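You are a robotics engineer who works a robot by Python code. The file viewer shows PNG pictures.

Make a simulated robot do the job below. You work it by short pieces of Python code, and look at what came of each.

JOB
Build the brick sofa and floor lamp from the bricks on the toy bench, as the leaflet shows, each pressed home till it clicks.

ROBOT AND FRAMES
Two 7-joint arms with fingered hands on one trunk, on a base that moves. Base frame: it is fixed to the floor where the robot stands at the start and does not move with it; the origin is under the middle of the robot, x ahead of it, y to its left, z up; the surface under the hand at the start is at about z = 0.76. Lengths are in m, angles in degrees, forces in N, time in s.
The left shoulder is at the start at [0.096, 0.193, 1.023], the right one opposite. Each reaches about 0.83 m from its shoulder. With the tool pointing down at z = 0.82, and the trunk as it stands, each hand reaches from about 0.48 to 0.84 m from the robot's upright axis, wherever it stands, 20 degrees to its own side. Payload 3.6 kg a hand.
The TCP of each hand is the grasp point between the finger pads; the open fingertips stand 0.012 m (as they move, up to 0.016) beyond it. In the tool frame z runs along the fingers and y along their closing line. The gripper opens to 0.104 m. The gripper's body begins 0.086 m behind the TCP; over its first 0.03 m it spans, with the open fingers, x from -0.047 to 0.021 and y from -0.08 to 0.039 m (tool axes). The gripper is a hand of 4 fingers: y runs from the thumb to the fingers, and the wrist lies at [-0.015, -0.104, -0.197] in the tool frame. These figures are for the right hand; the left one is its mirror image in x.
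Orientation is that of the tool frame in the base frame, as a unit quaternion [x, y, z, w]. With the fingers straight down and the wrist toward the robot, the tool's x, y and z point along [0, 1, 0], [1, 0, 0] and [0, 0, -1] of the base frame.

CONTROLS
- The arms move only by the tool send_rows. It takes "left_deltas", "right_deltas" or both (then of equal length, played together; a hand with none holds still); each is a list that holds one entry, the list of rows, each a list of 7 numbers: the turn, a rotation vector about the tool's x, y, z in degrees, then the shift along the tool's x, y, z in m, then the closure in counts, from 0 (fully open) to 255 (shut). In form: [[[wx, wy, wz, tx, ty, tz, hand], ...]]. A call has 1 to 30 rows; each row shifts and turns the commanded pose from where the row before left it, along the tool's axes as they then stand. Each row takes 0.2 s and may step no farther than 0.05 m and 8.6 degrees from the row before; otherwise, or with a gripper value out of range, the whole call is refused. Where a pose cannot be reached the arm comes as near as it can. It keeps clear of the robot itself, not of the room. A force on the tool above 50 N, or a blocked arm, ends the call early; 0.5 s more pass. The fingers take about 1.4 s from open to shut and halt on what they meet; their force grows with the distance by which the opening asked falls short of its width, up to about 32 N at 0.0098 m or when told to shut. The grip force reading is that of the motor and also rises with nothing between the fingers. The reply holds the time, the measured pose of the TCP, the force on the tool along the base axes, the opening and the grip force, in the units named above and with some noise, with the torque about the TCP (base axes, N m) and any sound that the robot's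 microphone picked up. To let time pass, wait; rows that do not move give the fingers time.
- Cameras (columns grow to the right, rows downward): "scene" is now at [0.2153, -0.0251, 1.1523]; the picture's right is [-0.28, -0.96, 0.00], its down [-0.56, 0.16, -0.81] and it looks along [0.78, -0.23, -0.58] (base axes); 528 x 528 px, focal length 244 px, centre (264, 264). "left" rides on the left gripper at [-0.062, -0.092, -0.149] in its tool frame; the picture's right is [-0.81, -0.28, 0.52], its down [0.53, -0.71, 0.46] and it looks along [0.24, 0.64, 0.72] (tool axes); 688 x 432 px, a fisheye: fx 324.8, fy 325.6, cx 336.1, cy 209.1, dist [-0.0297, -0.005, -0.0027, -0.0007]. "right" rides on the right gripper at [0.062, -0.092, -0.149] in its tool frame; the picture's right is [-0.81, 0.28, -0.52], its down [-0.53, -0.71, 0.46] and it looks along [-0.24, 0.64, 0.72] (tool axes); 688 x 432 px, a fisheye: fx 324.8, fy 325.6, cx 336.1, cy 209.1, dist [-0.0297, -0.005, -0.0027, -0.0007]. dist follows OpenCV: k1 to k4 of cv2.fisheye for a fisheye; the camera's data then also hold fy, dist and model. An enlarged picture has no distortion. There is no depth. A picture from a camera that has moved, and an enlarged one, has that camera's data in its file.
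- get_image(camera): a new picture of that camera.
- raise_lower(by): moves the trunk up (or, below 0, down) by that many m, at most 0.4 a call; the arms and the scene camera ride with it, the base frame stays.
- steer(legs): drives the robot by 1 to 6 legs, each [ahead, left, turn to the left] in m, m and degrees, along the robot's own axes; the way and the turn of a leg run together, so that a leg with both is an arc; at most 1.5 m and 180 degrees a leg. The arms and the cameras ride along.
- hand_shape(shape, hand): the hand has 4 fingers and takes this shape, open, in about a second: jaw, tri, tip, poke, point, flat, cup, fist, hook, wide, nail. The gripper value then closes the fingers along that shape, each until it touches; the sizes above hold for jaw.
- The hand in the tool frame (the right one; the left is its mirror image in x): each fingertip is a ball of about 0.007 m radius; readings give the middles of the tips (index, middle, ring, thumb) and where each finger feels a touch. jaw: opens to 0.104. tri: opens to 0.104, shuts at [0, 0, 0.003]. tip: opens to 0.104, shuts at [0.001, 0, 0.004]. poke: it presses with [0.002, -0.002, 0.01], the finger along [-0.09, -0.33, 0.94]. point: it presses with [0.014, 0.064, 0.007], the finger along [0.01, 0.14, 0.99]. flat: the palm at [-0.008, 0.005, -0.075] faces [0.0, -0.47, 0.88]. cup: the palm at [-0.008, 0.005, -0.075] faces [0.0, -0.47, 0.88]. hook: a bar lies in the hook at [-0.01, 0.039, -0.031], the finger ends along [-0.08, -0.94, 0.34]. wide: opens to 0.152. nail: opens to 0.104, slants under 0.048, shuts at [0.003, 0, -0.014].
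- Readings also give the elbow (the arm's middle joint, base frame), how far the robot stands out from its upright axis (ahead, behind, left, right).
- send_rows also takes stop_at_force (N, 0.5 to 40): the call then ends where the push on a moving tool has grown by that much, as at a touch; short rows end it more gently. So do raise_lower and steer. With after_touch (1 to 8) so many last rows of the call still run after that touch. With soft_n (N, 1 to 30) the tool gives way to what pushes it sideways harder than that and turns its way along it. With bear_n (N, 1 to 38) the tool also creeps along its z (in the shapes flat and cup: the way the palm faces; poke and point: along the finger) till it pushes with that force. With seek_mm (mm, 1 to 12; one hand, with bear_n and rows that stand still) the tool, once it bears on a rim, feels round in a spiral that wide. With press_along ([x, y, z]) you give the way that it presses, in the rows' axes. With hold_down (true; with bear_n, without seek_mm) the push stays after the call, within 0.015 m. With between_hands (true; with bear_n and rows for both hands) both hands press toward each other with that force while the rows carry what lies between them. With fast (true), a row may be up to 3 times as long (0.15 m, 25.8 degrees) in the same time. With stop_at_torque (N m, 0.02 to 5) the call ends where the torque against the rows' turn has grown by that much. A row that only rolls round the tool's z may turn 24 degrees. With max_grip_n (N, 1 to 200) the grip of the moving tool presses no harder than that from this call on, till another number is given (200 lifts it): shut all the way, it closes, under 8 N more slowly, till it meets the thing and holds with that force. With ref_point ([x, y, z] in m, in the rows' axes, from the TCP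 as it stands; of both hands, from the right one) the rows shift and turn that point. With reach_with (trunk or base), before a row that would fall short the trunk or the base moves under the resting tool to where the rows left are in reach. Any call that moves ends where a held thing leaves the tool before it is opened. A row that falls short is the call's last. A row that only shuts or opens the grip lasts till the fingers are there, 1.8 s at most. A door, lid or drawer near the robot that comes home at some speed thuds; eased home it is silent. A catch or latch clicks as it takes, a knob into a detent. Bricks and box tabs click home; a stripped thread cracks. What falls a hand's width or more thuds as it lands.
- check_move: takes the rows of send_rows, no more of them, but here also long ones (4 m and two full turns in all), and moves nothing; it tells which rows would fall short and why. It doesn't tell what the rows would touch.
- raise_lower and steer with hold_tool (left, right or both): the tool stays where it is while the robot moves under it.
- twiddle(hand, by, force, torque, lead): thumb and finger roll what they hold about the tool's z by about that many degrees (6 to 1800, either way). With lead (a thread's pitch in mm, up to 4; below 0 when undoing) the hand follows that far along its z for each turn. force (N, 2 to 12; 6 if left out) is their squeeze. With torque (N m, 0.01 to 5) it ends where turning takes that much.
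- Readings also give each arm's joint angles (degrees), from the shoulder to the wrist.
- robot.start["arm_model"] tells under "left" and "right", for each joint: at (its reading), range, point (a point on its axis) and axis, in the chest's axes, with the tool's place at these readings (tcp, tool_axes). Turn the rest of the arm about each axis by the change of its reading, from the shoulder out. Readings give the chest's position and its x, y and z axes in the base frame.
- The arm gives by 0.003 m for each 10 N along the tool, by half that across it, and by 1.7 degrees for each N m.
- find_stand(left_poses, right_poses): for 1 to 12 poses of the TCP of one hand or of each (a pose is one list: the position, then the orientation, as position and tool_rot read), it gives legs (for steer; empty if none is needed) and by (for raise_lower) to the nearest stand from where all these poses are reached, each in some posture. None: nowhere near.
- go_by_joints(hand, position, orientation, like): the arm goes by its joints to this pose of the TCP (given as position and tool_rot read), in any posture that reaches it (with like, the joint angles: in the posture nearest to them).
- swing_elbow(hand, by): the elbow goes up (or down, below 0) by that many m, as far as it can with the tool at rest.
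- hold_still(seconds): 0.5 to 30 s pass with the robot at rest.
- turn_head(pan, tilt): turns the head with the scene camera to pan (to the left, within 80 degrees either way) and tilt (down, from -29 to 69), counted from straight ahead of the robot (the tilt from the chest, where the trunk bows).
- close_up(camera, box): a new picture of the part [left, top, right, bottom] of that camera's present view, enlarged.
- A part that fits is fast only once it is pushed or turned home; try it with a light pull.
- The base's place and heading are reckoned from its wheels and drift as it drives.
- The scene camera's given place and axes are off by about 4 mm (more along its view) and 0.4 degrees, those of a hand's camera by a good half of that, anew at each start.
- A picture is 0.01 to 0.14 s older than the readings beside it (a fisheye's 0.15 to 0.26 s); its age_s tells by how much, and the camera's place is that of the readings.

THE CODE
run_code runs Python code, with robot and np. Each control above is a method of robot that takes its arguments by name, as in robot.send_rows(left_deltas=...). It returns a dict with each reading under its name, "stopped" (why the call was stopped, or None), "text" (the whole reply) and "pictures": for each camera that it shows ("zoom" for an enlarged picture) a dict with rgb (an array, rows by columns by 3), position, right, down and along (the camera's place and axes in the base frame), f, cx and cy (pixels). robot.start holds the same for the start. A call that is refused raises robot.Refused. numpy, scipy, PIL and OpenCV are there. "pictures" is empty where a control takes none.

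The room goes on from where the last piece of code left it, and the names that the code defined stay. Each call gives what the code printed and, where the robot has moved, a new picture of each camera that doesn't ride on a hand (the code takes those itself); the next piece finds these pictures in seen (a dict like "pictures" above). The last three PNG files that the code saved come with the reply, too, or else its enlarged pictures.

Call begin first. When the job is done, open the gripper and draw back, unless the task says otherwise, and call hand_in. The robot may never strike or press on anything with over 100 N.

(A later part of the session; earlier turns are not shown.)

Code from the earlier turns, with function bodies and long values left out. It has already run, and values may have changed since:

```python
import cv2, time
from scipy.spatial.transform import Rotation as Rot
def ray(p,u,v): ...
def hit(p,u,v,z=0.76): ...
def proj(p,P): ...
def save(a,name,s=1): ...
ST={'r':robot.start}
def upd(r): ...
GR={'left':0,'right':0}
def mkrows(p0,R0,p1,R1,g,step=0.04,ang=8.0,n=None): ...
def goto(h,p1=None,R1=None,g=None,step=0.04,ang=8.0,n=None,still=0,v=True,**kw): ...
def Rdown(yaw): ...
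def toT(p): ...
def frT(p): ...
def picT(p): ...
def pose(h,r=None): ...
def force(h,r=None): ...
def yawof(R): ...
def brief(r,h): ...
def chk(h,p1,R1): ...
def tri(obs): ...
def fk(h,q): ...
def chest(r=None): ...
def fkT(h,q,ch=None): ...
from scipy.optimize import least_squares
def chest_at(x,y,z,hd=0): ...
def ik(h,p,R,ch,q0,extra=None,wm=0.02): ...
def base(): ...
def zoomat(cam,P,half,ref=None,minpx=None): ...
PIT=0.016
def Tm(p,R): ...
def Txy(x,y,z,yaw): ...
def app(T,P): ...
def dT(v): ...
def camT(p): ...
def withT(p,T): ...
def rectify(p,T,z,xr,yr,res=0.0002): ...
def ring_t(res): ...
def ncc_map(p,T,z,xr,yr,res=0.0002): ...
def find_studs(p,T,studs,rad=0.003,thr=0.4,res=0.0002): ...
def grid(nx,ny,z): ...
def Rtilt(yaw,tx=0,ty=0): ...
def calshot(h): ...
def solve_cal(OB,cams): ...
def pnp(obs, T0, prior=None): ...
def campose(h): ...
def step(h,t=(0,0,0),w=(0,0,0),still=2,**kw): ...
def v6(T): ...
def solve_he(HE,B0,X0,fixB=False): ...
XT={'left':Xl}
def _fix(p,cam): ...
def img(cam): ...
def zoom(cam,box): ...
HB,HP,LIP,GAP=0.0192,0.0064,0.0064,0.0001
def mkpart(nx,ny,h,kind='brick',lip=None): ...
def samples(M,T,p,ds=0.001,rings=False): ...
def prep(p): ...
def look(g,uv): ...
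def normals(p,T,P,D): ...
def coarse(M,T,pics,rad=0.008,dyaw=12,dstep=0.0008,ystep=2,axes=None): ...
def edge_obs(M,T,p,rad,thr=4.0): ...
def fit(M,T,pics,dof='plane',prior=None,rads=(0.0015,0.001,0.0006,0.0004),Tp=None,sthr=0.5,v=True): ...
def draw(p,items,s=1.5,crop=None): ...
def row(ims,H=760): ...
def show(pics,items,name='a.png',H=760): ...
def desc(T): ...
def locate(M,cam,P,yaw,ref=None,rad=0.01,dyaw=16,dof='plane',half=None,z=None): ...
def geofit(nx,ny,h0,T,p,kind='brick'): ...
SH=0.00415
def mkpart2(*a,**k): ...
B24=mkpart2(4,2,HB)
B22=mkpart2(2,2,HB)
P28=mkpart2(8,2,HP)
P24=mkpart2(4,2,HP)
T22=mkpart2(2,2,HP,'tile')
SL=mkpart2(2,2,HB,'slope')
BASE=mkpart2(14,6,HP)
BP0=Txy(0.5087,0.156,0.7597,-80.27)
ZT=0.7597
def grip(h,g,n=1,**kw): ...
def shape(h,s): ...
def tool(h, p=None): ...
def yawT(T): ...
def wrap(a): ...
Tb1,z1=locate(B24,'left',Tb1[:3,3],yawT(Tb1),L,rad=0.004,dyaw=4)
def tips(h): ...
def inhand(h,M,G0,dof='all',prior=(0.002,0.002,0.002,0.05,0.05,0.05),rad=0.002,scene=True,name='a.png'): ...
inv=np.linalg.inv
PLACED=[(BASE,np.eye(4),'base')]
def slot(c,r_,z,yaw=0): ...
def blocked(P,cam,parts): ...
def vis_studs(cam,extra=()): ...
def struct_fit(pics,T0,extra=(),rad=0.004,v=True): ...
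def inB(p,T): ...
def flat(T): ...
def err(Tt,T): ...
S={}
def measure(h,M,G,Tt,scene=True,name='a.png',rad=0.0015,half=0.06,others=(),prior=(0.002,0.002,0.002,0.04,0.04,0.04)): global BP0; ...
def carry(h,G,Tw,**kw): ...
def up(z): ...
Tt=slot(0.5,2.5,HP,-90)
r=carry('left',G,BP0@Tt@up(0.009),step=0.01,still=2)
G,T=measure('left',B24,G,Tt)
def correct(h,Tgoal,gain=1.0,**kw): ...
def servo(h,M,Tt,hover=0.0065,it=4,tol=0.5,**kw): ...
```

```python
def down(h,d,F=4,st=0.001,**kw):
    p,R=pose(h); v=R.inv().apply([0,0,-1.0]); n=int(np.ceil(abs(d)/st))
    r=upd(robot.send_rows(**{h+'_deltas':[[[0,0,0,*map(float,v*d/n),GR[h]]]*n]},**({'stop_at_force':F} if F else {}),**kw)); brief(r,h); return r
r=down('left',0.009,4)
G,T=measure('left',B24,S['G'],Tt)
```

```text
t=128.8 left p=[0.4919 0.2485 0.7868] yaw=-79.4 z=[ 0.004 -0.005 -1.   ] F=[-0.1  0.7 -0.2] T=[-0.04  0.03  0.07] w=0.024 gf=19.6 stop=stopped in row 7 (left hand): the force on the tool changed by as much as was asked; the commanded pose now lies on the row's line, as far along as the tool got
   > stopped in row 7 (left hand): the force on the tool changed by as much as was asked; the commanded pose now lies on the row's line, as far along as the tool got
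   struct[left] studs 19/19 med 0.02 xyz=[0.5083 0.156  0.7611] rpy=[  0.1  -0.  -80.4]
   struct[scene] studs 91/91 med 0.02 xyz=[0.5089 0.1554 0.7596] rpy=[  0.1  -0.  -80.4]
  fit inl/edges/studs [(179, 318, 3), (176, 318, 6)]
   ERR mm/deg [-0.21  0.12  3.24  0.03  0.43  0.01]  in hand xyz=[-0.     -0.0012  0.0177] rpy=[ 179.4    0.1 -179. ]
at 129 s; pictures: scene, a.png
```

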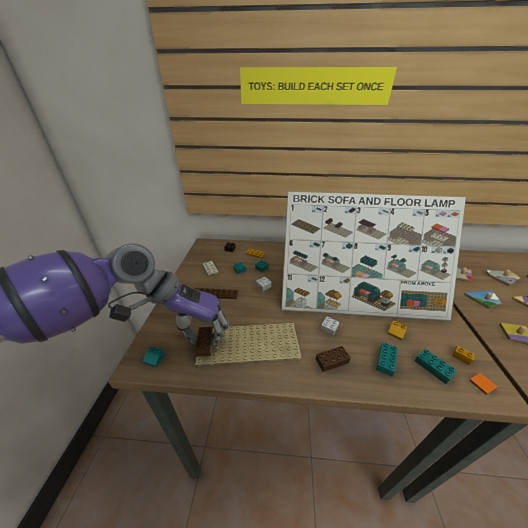

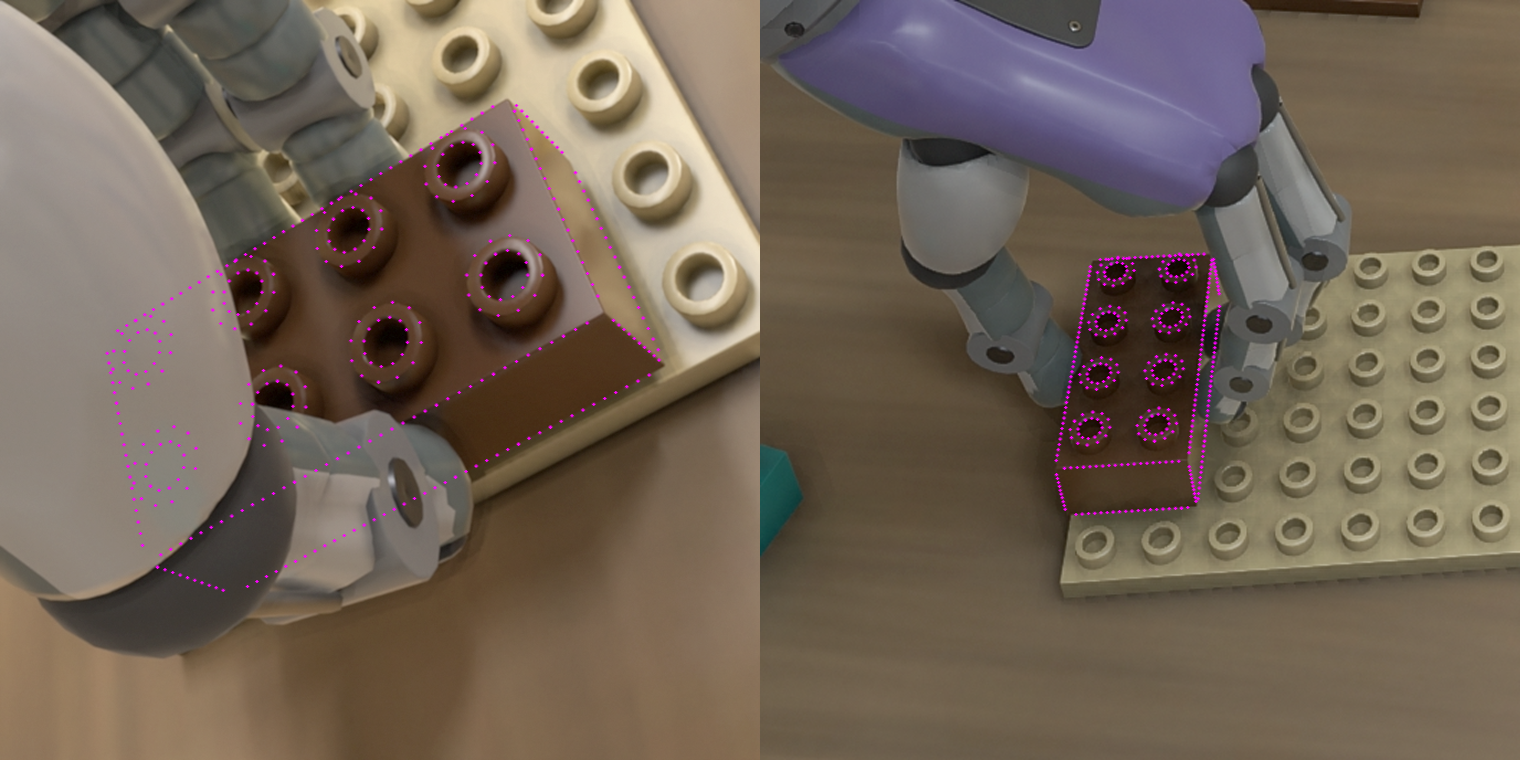

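```python
def bear(h,F,n=6,**kw):
    r=upd(robot.send_rows(**{h+'_deltas':[[[0,0,0,0,0,0,GR[h]]]*n]},bear_n=F,**kw)); brief(r,h); return r
r=bear('left',15,8,max_grip_n=30); tips('left'); print([k for k in r if not k.startswith(('left','right'))])
G,T=measure('left',B24,S['G'],Tt)
```

```text
t=130.7 left p=[0.4928 0.2497 0.7856] yaw=-79.3 z=[ 0.006 -0.004 -1.   ] F=[-3.5  2.3 15.6] T=[0.09 0.07 0.  ] w=0.0211 gf=30.5 stop=None
   tips [[-8.9, 17.6, 3.9], [9.2, 17.8, 3.1], [25.9, -4.2, -65.3], [0.0, -21.9, 3.5]] touch [[-0.0091, 0.0132, 0.0037], [0.0091, 0.0145, 0.0037], None, [0.0, -0.0185, 0.0031]]
['stopped', 'text', 'clock', 'trunk travel left (down, up)', 'robot x, y, heading', 'stands out', 'chest position', 'chest axes', 'head pan, tilt', 'pictures']
   struct[left] studs 19/19 med 0.02 xyz=[0.5092 0.1573 0.7602] rpy=[  0.    0.  -80.4]
   struct[scene] studs 90/90 med 0.03 xyz=[0.5088 0.1555 0.7595] rpy=[  0.1  -0.  -80.4]
  fit inl/edges/studs [(188, 318, 3), (175, 318, 6)]
   ERR mm/deg [-0.2   0.15  2.77 -0.11  0.84  0.03]  in hand xyz=[-0.0003 -0.0013  0.0168] rpy=[ 178.8    0.4 -178.9]
at 131 s; pictures: scene, a.png
```

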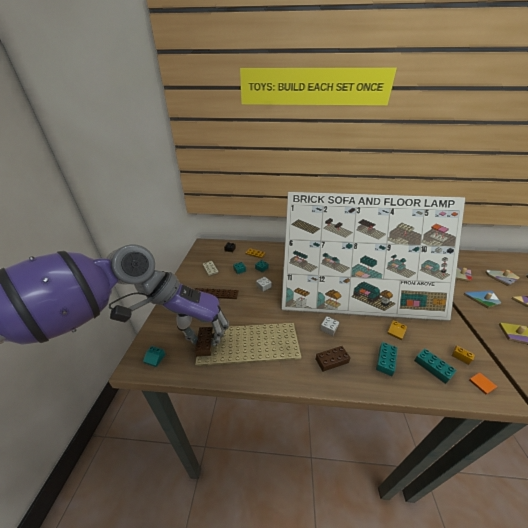

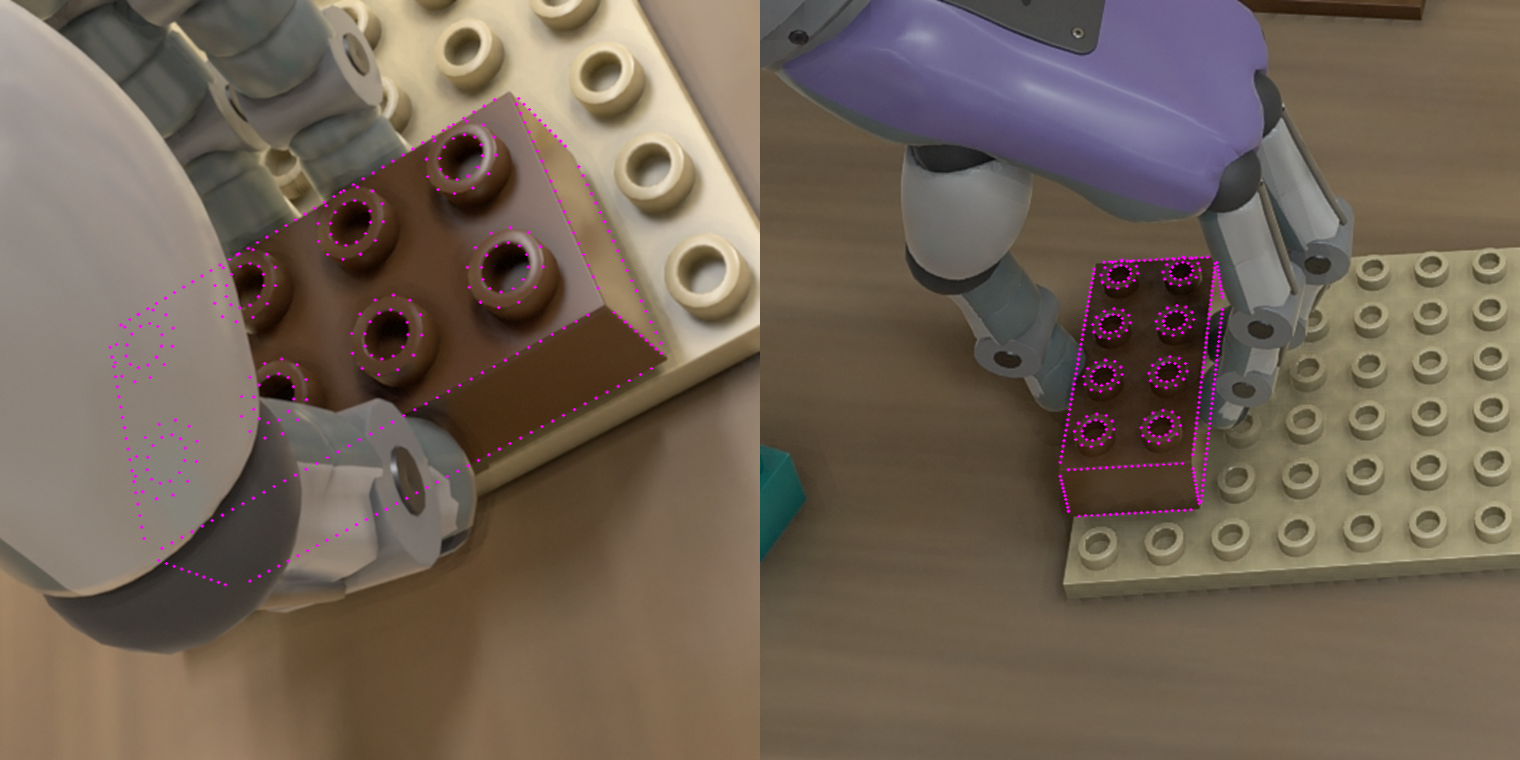

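```python
r=bear('left',26,8); tips('left')
G,T=measure('left',B24,S['G'],Tt)
```

```text
t=132.5 left p=[0.4933 0.2482 0.7814] yaw=-79.2 z=[ 0.008 -0.012 -1.   ] F=[-5.7  2.9 26. ] T=[-0.06  0.12  0.01] w=0.0215 gf=30.0 stop=None
   > heard: click
   tips [[-8.9, 17.6, 3.9], [9.2, 17.8, 3.1], [25.9, -4.2, -65.3], [0.5, -23.2, 2.7]] touch [[-0.0093, 0.0141, 0.006], [0.0086, 0.0133, 0.0029], None, [-0.0003, -0.0174, 0.003]]
   struct[left] studs 20/20 med 0.02 xyz=[0.5093 0.1565 0.76  ] rpy=[ -0.   -0.  -80.4]
   struct[scene] studs 89/89 med 0.02 xyz=[0.509  0.1554 0.7595] rpy=[  0.1  -0.  -80.4]
  fit inl/edges/studs [(180, 318, 3), (171, 318, 6)]
   ERR mm/deg [-0.27  0.09 -0.21 -0.15  0.67  0.01]  in hand xyz=[-0.0006 -0.0016  0.0165] rpy=[ 178.6    0.5 -178.9]
at 133 s; pictures: scene, a.png
```

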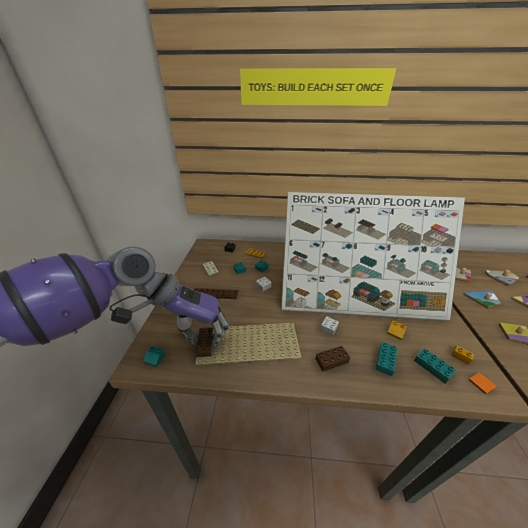

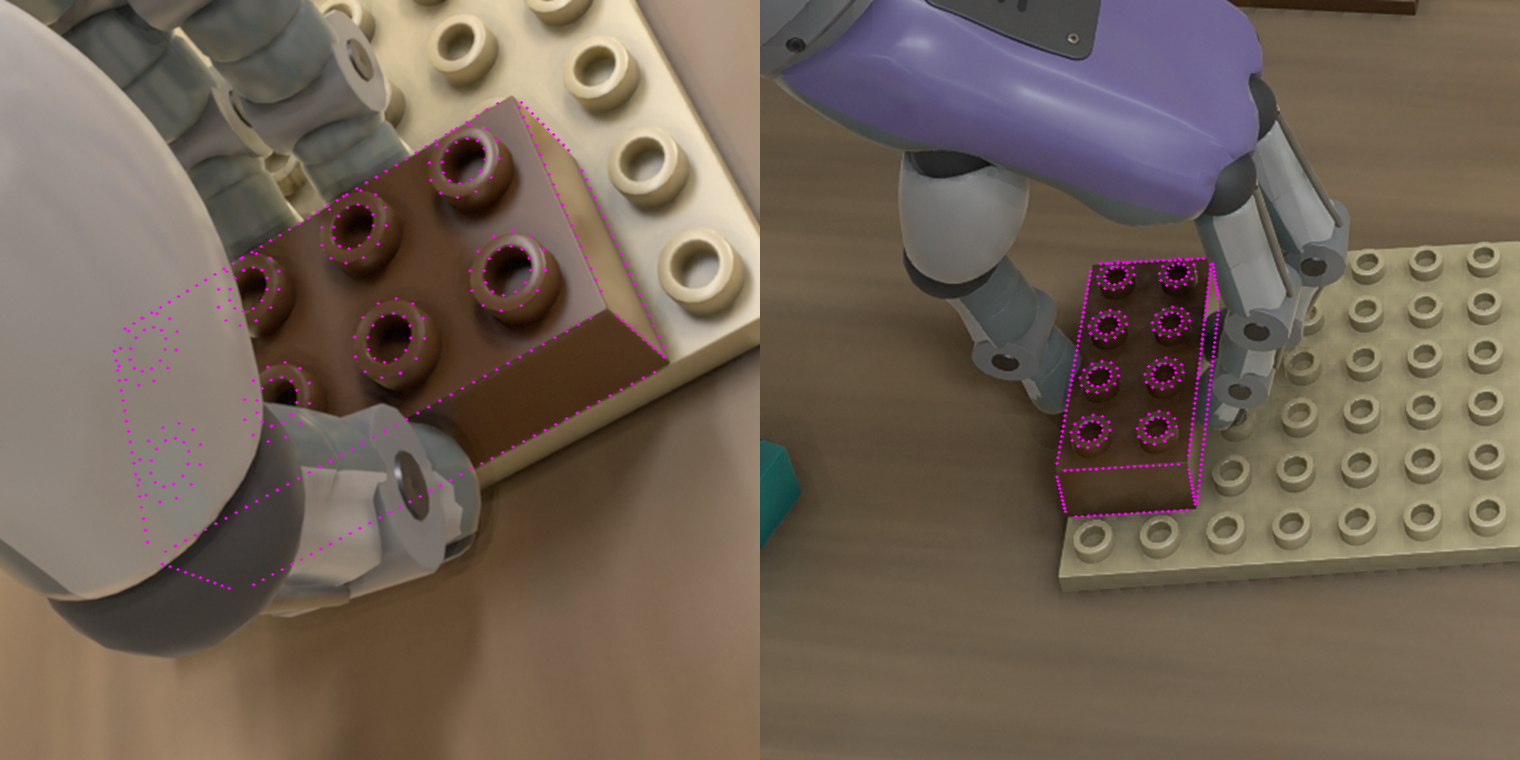

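```python
def hold(h,s=0.5):
    r=upd(robot.hold_still(seconds=s)); brief(r,h); return r
r=hold('left')
def release(h,g=140,lift=0.04):
    r=upd(robot.hold_still(seconds=0.5)); F=force(h)[2]
    if F>3: r=down(h,-min(0.008,(F-1.5)*0.0003),None)
    r=grip(h,g,2); brief(r,h)
    r=down(h,-0.008,None,0.002); r=down(h,-(lift-0.008),None,0.008)
release('left')
def verify(M,Tt,cams=('left','scene'),name='a.png',T0=None,rad=0.002,dyaw=3):
    global BP0
    pics=[]; T=(Tt if T0 is None else T0).copy()
    for cam in cams:
        q=img(cam); c=app(BP0@T,M['c']); s1=zoomat(cam,c,max(0.035,M['nx']*PIT/2+0.012),q); s2=zoomat(cam,app(BP0,[0,0,0.01]) if cam=='scene' else c,0.11 if cam=='scene' else 0.08,q)
        Ts=struct_fit([s1,s2],BP0,[(M,T)])
        if Ts is not None:
            pics.append(inB(s1,Ts)); Tb=Ts
    BP0=flat(Tb); Tp=T.copy()
    T,_=coarse(M,T,pics,rad,dyaw,0.0005,1); T=fit(M,T,pics,'all',(0.003,0.003,0.003,0.05,0.05,0.05),Tp=Tp); print('   VERIFY',err(Tt,T).round(2))
    if name: show(pics,[(M,T)],name,H=760 if len(pics)<3 else 620)
    S['V']=T; S['pics']=pics; return T
T=verify(B24,Tt)
PLACED.append((B24,Tt,'brown1'))
```

```text
t=133.0 left p=[0.4933 0.2482 0.7814] yaw=-79.2 z=[ 0.008 -0.012 -1.   ] F=[-5.6  3.  25.9] T=[-0.01  0.06 -0.02] w=0.0215 gf=29.7 stop=None
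t=135.3 left p=[0.4937 0.2481 0.7818] yaw=-79.3 z=[ 0.007 -0.008 -1.   ] F=[-1.7 -0.5 13.1] T=[ 0.03  0.03 -0.02] w=0.0214 gf=29.7 stop=None
t=137.4 left p=[0.4947 0.2482 0.7815] yaw=-79.4 z=[ 0.007 -0.008 -1.   ] F=[0.2 0.3 0.8] T=[0. 0. 0.] w=0.0474 gf=0.1 stop=None
t=138.6 left p=[0.4922 0.2487 0.7831] yaw=-79.2 z=[ 0.001 -0.002 -1.   ] F=[ 0.2  0.3 -0.1] T=[ 0.01  0.02 -0.04] w=0.0472 gf=0.1 stop=None
t=139.8 left p=[0.4926 0.2503 0.8154] yaw=-79.3 z=[ 0.001 -0.002 -1.   ] F=[ 0.2 -0.5 -0.1] T=[ 0.02 -0.06  0.  ] w=0.0472 gf=0.0 stop=None
   struct[left] studs 19/19 med 0.01 xyz=[0.5097 0.1552 0.7607] rpy=[ -0.1   0.1 -80.8]
   struct[scene] studs 95/95 med 0.02 xyz=[0.5105 0.1545 0.7595] rpy=[  0.1  -0.  -80.8]
  fit inl/edges/studs [(158, 318, 4), (229, 318, 6)]
   VERIFY [-0.14  0.23 -0.34 -0.13 -0.13  0.02]
at 140 s; pictures: scene, a.png
```

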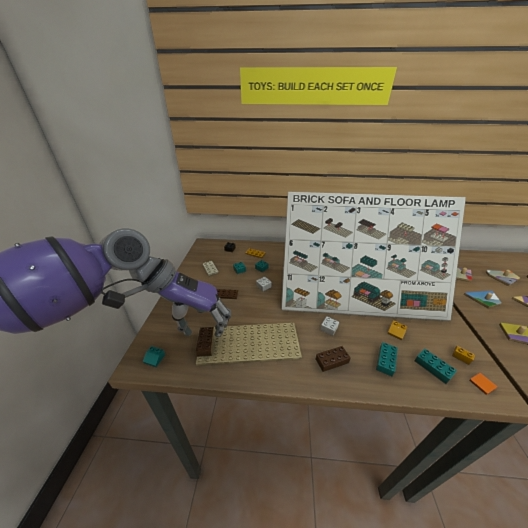

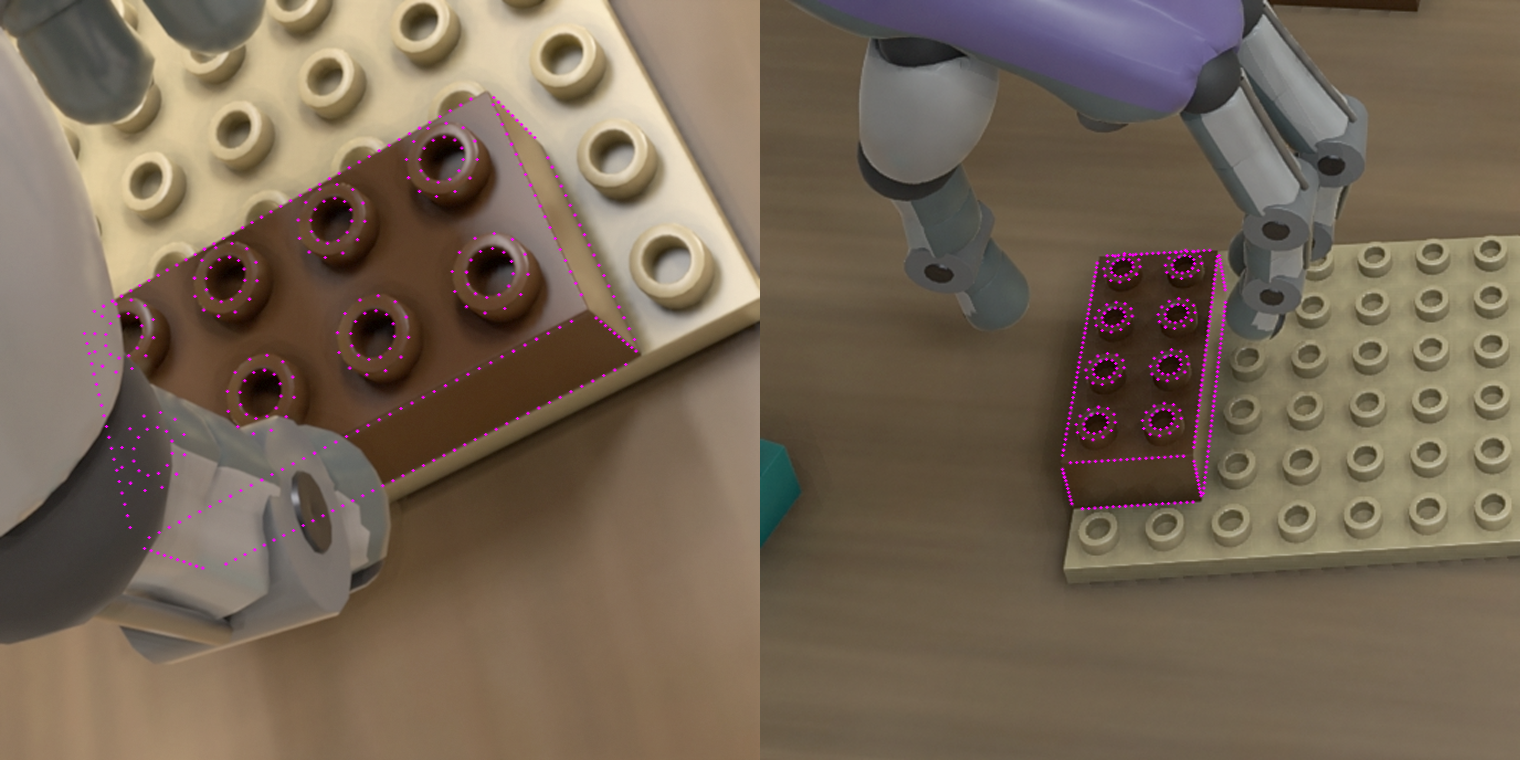

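```python
r=goto('left',[0.50,0.30,0.93],Rdown(-40))
s=img('scene')
z1=zoom('scene',[300,300,410,410]); z2=zoom('scene',[400,310,510,420]); z3=zoom('scene',[185,225,285,325])
save(row([z1['rgb'],z2['rgb'],z3['rgb']],660),'a.png')
```

```text
t=141.3 left p=[0.5002 0.3    0.929 ] yaw=-39.8 z=[ 0.002 -0.003 -1.   ] F=[ 0.1 -0.2 -0.5] T=[0.   0.01 0.  ] w=0.047 gf=0.0 stop=None
at 141 s; pictures: scene, a.png
```

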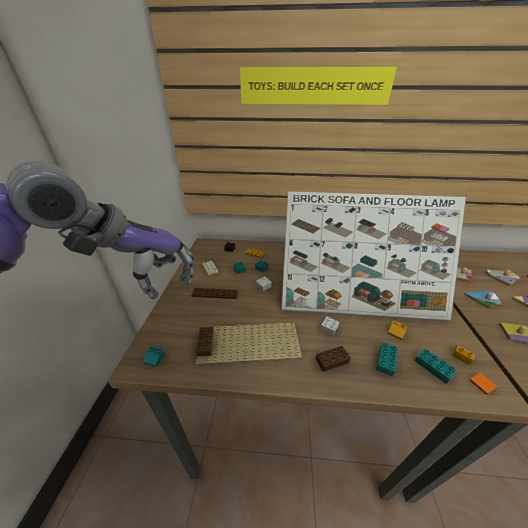

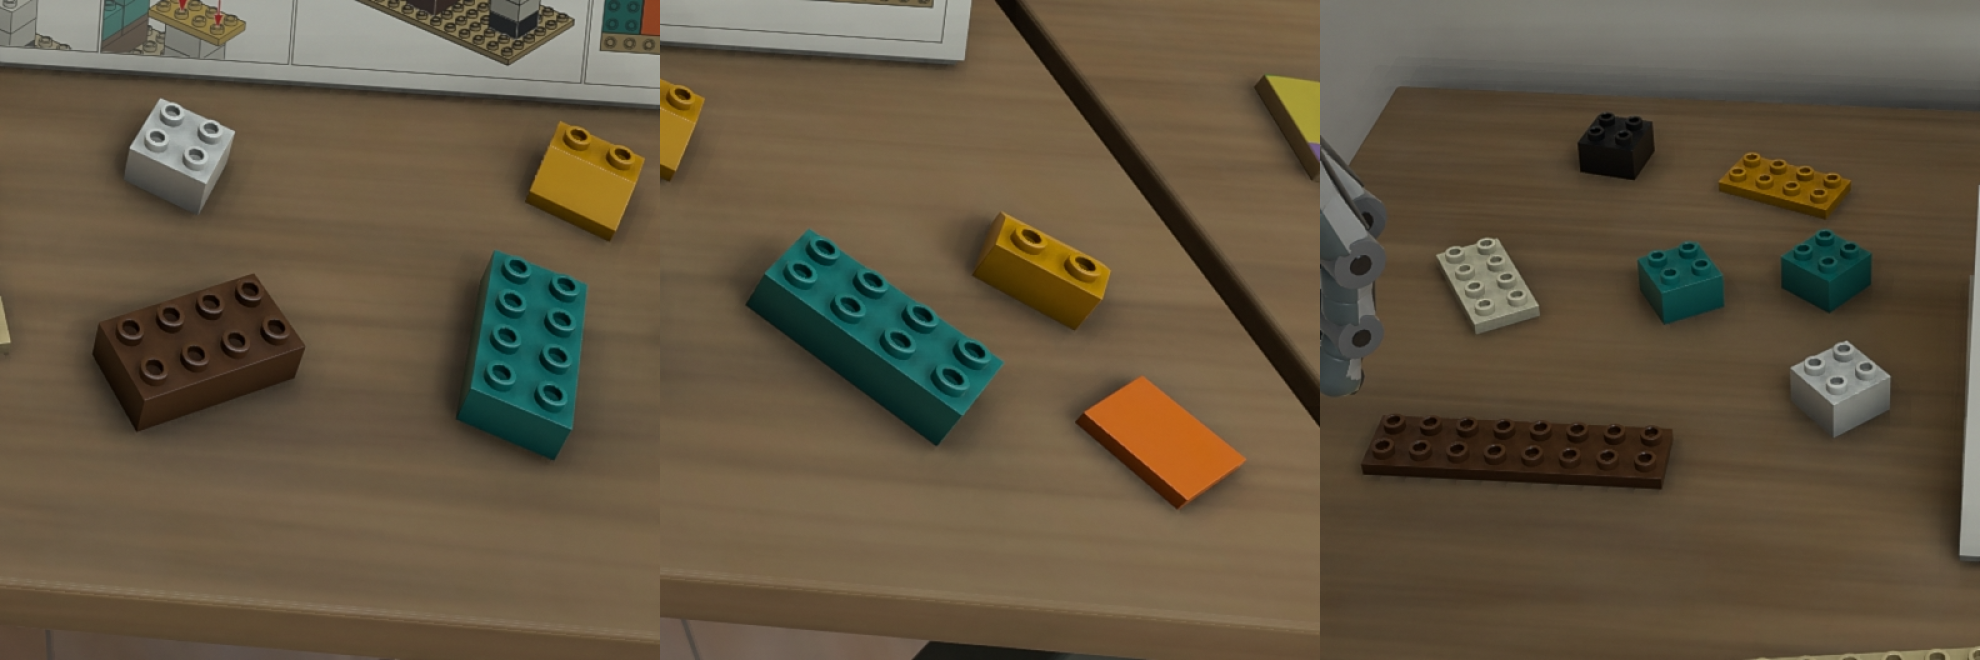

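```python
def guess(zp,k,off,c,a,b,hz):
    f=lambda uv:hit(zp,(uv[0]-off)*k,uv[1]*k,ZT+hz)
    d=f(b)-f(a); return f(c),np.degrees(np.arctan2(d[1],d[0]))
k=528/660; PARTS={}
spec={'brown2':(B24,z1,0,(203,330),(130,330),(250,291),HB+SH),'white1':(B22,z1,0,(184,135),(157,139),(196,156),HB+SH),
'teal1':(B24,z1,0,(531,330),(501,374),(517,267),HB+SH),'teal2':(B24,z2,660,(882,312),(801,273),(953,379),HB+SH),
'orange':(T22,z2,660,(1160,435),(1078,418),(1183,500),HP),'cream':(P24,z3,1320,(1486,274),(1484,305),(1455,253),HP+SH),
'black':(B22,z3,1320,(1615,127),(1596,131),(1624,136),HB+SH),'amberP':(P24,z3,1320,(1786,178),(1737,174),(1819,194),HP+SH),
'tealA':(B22,z3,1320,(1678,260),(1668,273),(1701,265),HB+SH),'tealB':(B22,z3,1320,(1826,250),(1803,252),(1828,263),HB+SH),
'white2':(B22,z3,1320,(1840,366),(1814,363),(1837,382),HB+SH),'bplate1':(P28,z3,1320,(1518,441),(1383,449),(1645,459),HP+SH)}
ims=[]
for n,(M,zp,off,c,a,b,hz) in spec.items():
    P,yw=guess(zp,k,off,c,a,b,hz); print(n); T,z_=locate(M,'scene',P,yw,s,rad=0.003,dyaw=6); PARTS[n]=(M,T); ims.append(draw(z_,[(M,T)],400/z_['rgb'].shape[0]))
for n,zp,off,a,b in [('amber1',z1,0,(621,157),(577,137)),('amber2',z2,660,(1030,238),(1083,266))]:
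    P,yw=guess(zp,k,off,((a[0]+b[0])/2,(a[1]+b[1])/2),a,b,HB+SH); yw+=90; P=P+0.008*np.array([np.cos(np.radians(yw)),np.sin(np.radians(yw)),0])
    print(n); T,z_=locate(SL,'scene',P,yw,s,rad=0.003,dyaw=6); PARTS[n]=(SL,T); ims.append(draw(z_,[(SL,T)],400/z_['rgb'].shape[0]))
print('tslope1'); T,z_=locate(SL,'scene',hit(s,154,355,ZT+0.012),170,s,rad=0.006,dyaw=24); PARTS['tslope1']=(SL,T); ims.append(draw(z_,[(SL,T)],400/z_['rgb'].shape[0]))
ims=[cv2.resize(i,(400,400)) for i in ims]
save(np.vstack([np.hstack(ims[i:i+5]) for i in (0,5,10)]),'a.png')
```

```text
brown2
  fit inl/edges/studs [(282, 318, 8)]
   xyz=[ 0.4818 -0.0282  0.7597] rpy=[  0.    0.  -65.9] 22.5
white1
  fit inl/edges/studs [(164, 177, 4)]
   xyz=[ 0.57   -0.033   0.7597] rpy=[   0.     0.  -118.6] 22.2
teal1
  fit inl/edges/studs [(187, 241, 8)]
   xyz=[ 0.4924 -0.1425  0.7597] rpy=[  0.    0.  -23.3] 21.0
teal2
  fit inl/edges/studs [(195, 273, 8)]
   xyz=[ 0.4848 -0.2357  0.7597] rpy=[   0.    0. -139.] 23.6
orange
  fit inl/edges/studs [(121, 151, 0)]
   xyz=[ 0.4576 -0.316   0.7597] rpy=[   0.     0.  -150.5] 24.5
cream
  fit inl/edges/studs [(186, 279, 8)]
   xyz=[0.7807 0.3186 0.7597] rpy=[ 0.   0.  32.8] 22.0
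black
  fit inl/edges/studs [(112, 222, 1)]
   xyz=[0.9032 0.2794 0.7597] rpy=[  0.    0.  -99.5] 21.8
amberP
  fit inl/edges/studs [(158, 279, 8)]
   xyz=[0.8828 0.1843 0.7597] rpy=[   0.     0.  -109.9] 24.0
tealA
  fit inl/edges/studs [(109, 222, 4)]
   xyz=[0.7828 0.223  0.7597] rpy=[  0.    0.  -57.6] 22.9
tealB
  fit inl/edges/studs [(98, 222, 4)]
   xyz=[0.7993 0.1539 0.7597] rpy=[   0.     0.  -126.1] 22.4
white2
  fit inl/edges/studs [(161, 222, 4)]
   xyz=[0.711  0.1391 0.7597] rpy=[   0.     0.  -137.4] 22.5
bplate1
  fit inl/edges/studs [(321, 471, 10)]
   xyz=[0.6642 0.2725 0.7597] rpy=[  0.    0.  -88.7] 21.4
amber1
  fit inl/edges/studs [(65, 150, 2)]
   xyz=[ 0.5722 -0.1907  0.7597] rpy=[  0.    0.  147.9] 24.3
amber2
  fit inl/edges/studs [(86, 119, 2)]
   xyz=[ 0.5207 -0.3121  0.7597] rpy=[  0.    0.  -38.9] 22.8
tslope1
  fit inl/edges/studs [(128, 229, 2)]
   xyz=[0.452  0.3505 0.7597] rpy=[  0.    0.  167.3] 21.0
at 141 s; pictures: a.png
```

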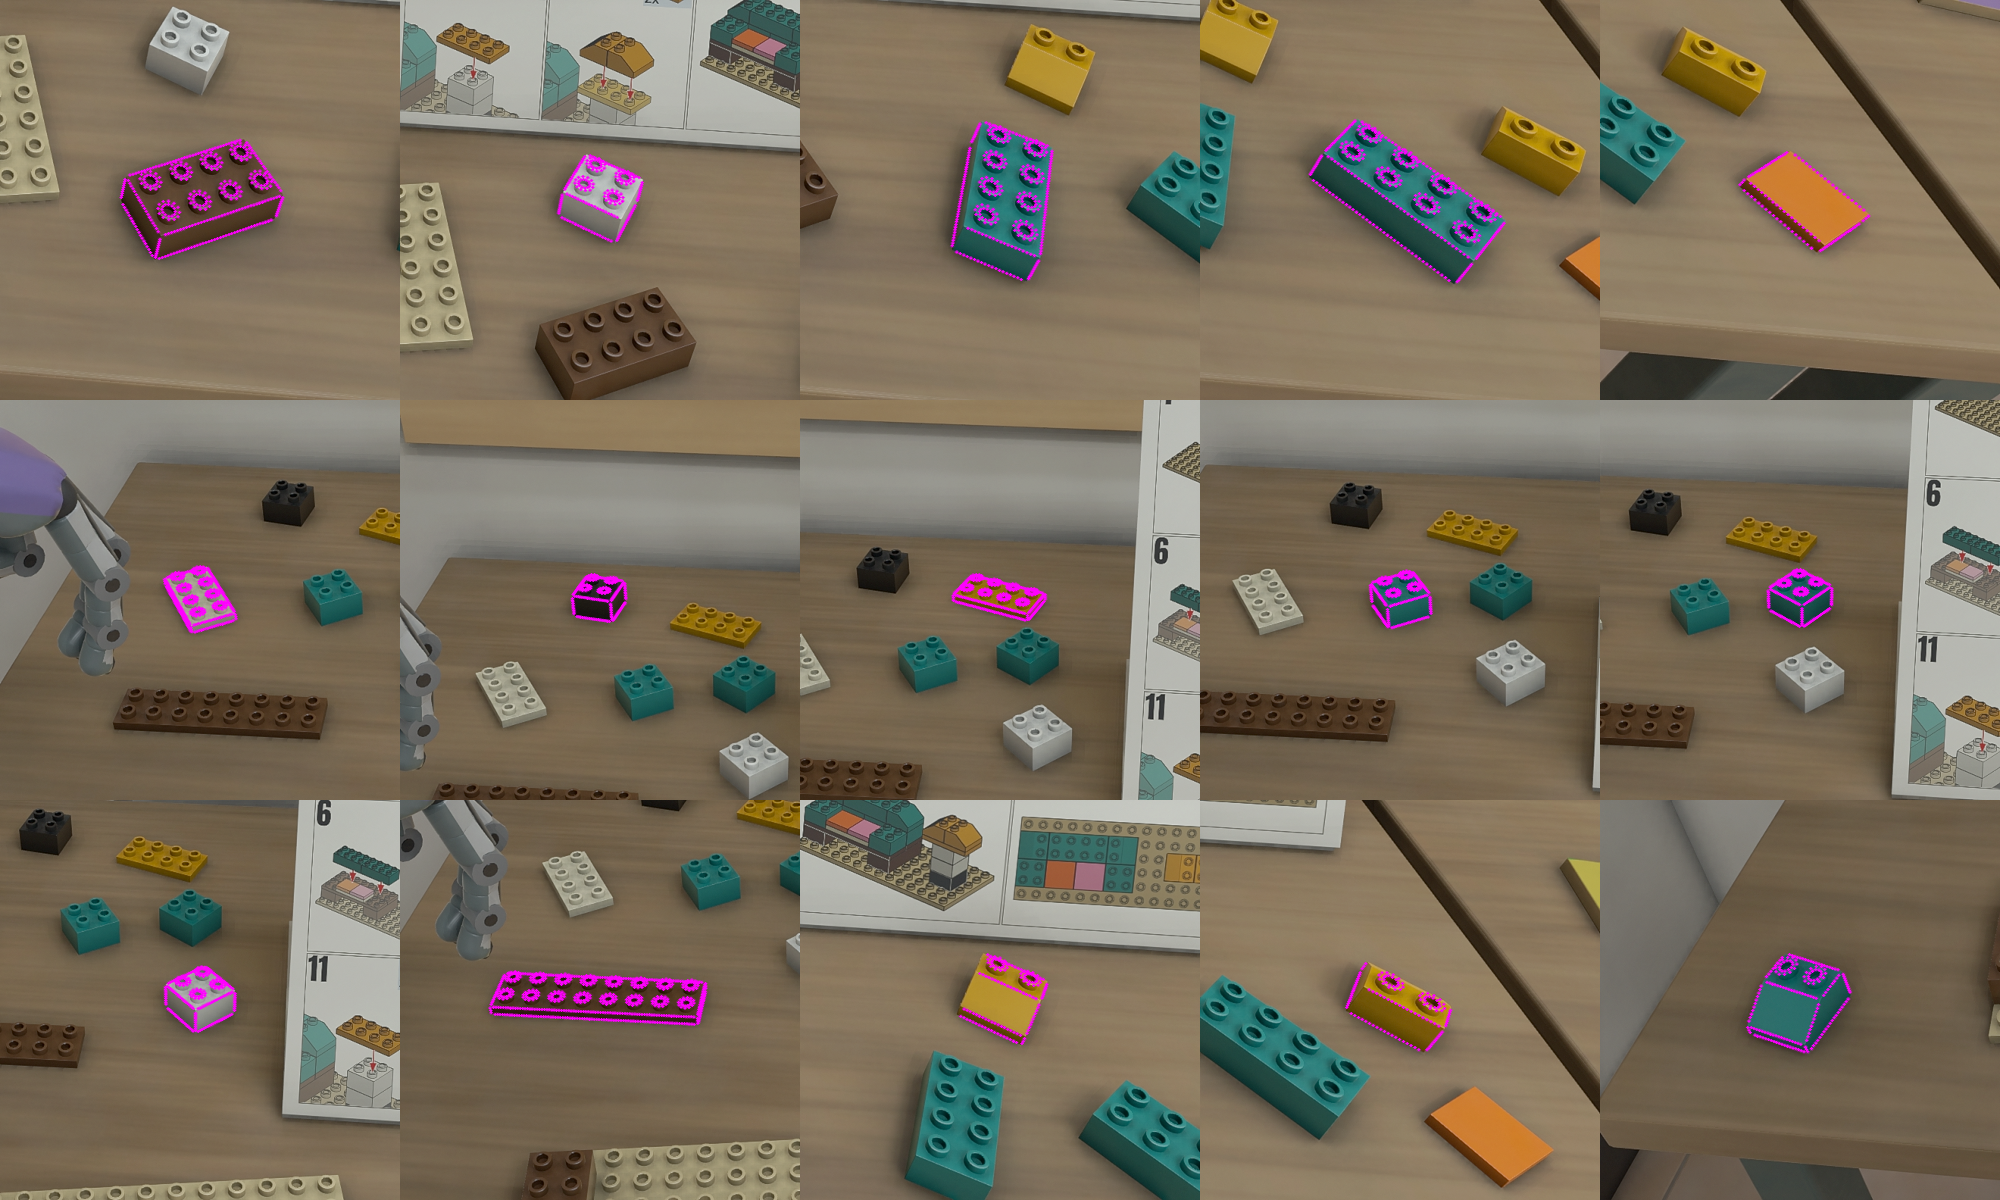

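```python
def ikq(h,p,R,ch=None):
    q,e,m=ik(h,np.array(p,float),R,ch or chest(),np.array(ST['r'][h+'_joint angles'])); return q.round(0),round(e,4),round(m)
for yw in (24,-66): print(yw,ikq('left',[0.482,-0.028,0.777],Rdown(yw)),ikq('left',[0.482,-0.028,0.83],Rdown(yw)))
chk('left',[0.482,-0.028,0.80],Rdown(24));
```

```text
24 (array([ 118.,   -5., -108.,   83.,   54.,  -89.,  119.]), np.float64(0.0), 18) (array([ 128.,   -5., -108.,   87.,   63.,  -89.,  120.]), np.float64(0.0), 18)
-66 (array([107.,  17., -91.,  88.,  70., -47.,   8.]), np.float64(0.0), 40) (array([115.,  18., -92.,  91.,  76., -49.,  11.]), np.float64(0.0), 41)
every row is in reach
left fingertips at the last pose, as now bent (base frame): [[0.623, -0.169, 0.796], [0.624, -0.152, 0.796], [0.587, -0.135, 0.857], [0.561, -0.158, 0.798]]
at 141 s; pictures: scene
```

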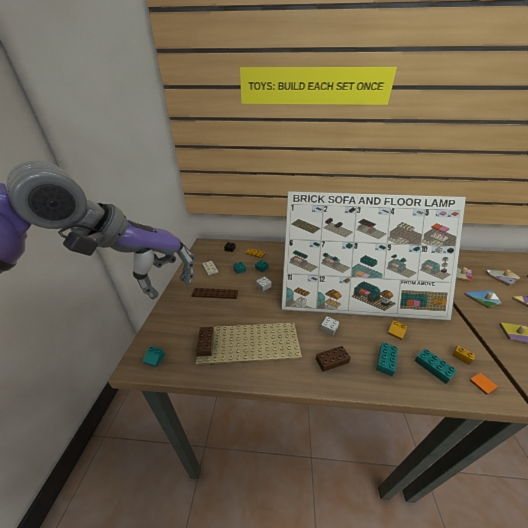

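```python
def gfor(w): return int(round(np.interp(w,[0.0179,0.030,0.0396,0.046,0.060,0.078,0.100],[210,180,160,140,110,60,0])))
def rel(h,Tgoal,step=0.01,still=2,**kw):
    # move the tool to Tgoal, reckoned from the hand camera's and TCP's readings
    return goto(h,Tgoal[:3,3],Rot.from_matrix(Tgoal[:3,:3]),step=step,still=still,**kw)
def approach(h,n,ty,off=(0,0),w=0.052,zh=0.045,sh='tri',via=True):
    # ty: tool yaw relative to the part's x axis; off: grasp point in the part's frame
    M,T=PARTS[n]; P=app(T,[off[0],off[1],0])
    if ST['r'][h+'_shape']!=sh: shape(h,sh)
    if via: goto(h,[P[0],P[1],max(pose(h)[0][2],0.85)],Rdown(yawT(T)+ty),g=gfor(w),v=False)
    r=goto(h,[P[0],P[1],T[2,3]+zh],Rdown(yawT(T)+ty),g=gfor(w),step=0.02,still=3)
    p=img(h); T,z_=locate(M,h,T[:3,3],yawT(T),p,rad=0.005,dyaw=4,z=T[2,3]); PARTS[n]=(M,T)
    S.update(G=inv(camT(p)@inv(XT[h]))@T,ToolW=camT(p)@inv(XT[h]),z_=z_); return T,z_
def descend(h,n,ty,off=(0,0),zg=0.0175):
    M,T=PARTS[n]; Tg=Tm(app(T,[off[0],off[1],zg]),Rdown(yawT(T)+ty))
    Tn=S['ToolW'].copy(); Tn[2,3]=(Tn[2,3]+pose(h)[0][2])/2
    Tmid=Tg.copy(); Tmid[2,3]=Tn[2,3]-0.003
    rows=mkrows(Tn[:3,3],Rot.from_matrix(Tn[:3,:3]),Tmid[:3,3],Rot.from_matrix(Tg[:3,:3]),GR[h],step=0.005,ang=3)
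    rows+=mkrows(Tmid[:3,3],Rot.from_matrix(Tg[:3,:3]),Tg[:3,3],Rot.from_matrix(Tg[:3,:3]),GR[h],step=0.004)
    r=upd(robot.send_rows(**{h+'_deltas':[rows]},stop_at_force=4)); brief(r,h); return r
def close_lift(h,n,F=22,lift=0.04,name='b.png'):
    M,T=PARTS[n]; G=inv(tool(h,img(h)))@T
    r=grip(h,255,2,max_grip_n=F); brief(r,h); tips(h)
    r=down(h,-0.008,None,0.002); r=goto(h,pose(h)[0]+[0,0,lift-0.008],step=0.01,still=2,v=False)
    G,T=inhand(h,M,G,rad=0.004,name=name); S['G']=G; return G
T,z_=approach('left','brown2',90); show([z_],[(B24,T)],'a.png',500)
r=descend('left','brown2',90)
if not r['stopped']: G=close_lift('left','brown2')
```

```text
t=145.5 left p=[ 0.4812 -0.0278  0.8044] yaw=23.8 z=[-0.004 -0.005 -1.   ] F=[ 0.7 -0.5  0.6] T=[ 0.02 -0.01  0.  ] w=0.0514 gf=0.1 stop=None
  fit inl/edges/studs [(221, 318, 6)]
   xyz=[ 0.4824 -0.028   0.7597] rpy=[  0.    0.  -65.8] 16.8
t=147.3 left p=[ 0.4829 -0.0266  0.7773] yaw=24.3 z=[ 0.003  0.003 -1.   ] F=[ 0.4 -0.4 -0.6] T=[-0.03 -0.    0.  ] w=0.0514 gf=0.2 stop=None
t=149.0 left p=[ 0.4829 -0.0267  0.7777] yaw=24.3 z=[ 0.003  0.003 -1.   ] F=[0.6 0.1 0.9] T=[-0.02 -0.04  0.01] w=0.0232 gf=22.3 stop=None
   tips [[-9.1, 16.4, 4.0], [8.8, 18.1, 4.1], [24.5, -7.0, -59.8], [0.8, -23.4, 2.9]] touch [[-0.0092, 0.0127, 0.0046], [0.0089, 0.014, 0.0032], None, [0.0003, -0.018, 0.0029]]
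t=150.1 left p=[ 0.4826 -0.0264  0.7852] yaw=24.1 z=[ 0.003  0.003 -1.   ] F=[ 0.2 -0.7 -0.4] T=[ 0.01  0.   -0.03] w=0.0221 gf=22.2 stop=None
  fit inl/edges/studs [(192, 318, 4)]
   world xyz=[ 0.4818 -0.0287  0.7994] rpy=[ -0.1   1.5 -66.6] in hand xyz=[ 0.0004 -0.0008  0.0178] rpy=[ 179.7   -1.5 -179.2]
at 151 s; pictures: scene, a.png, b.png
```

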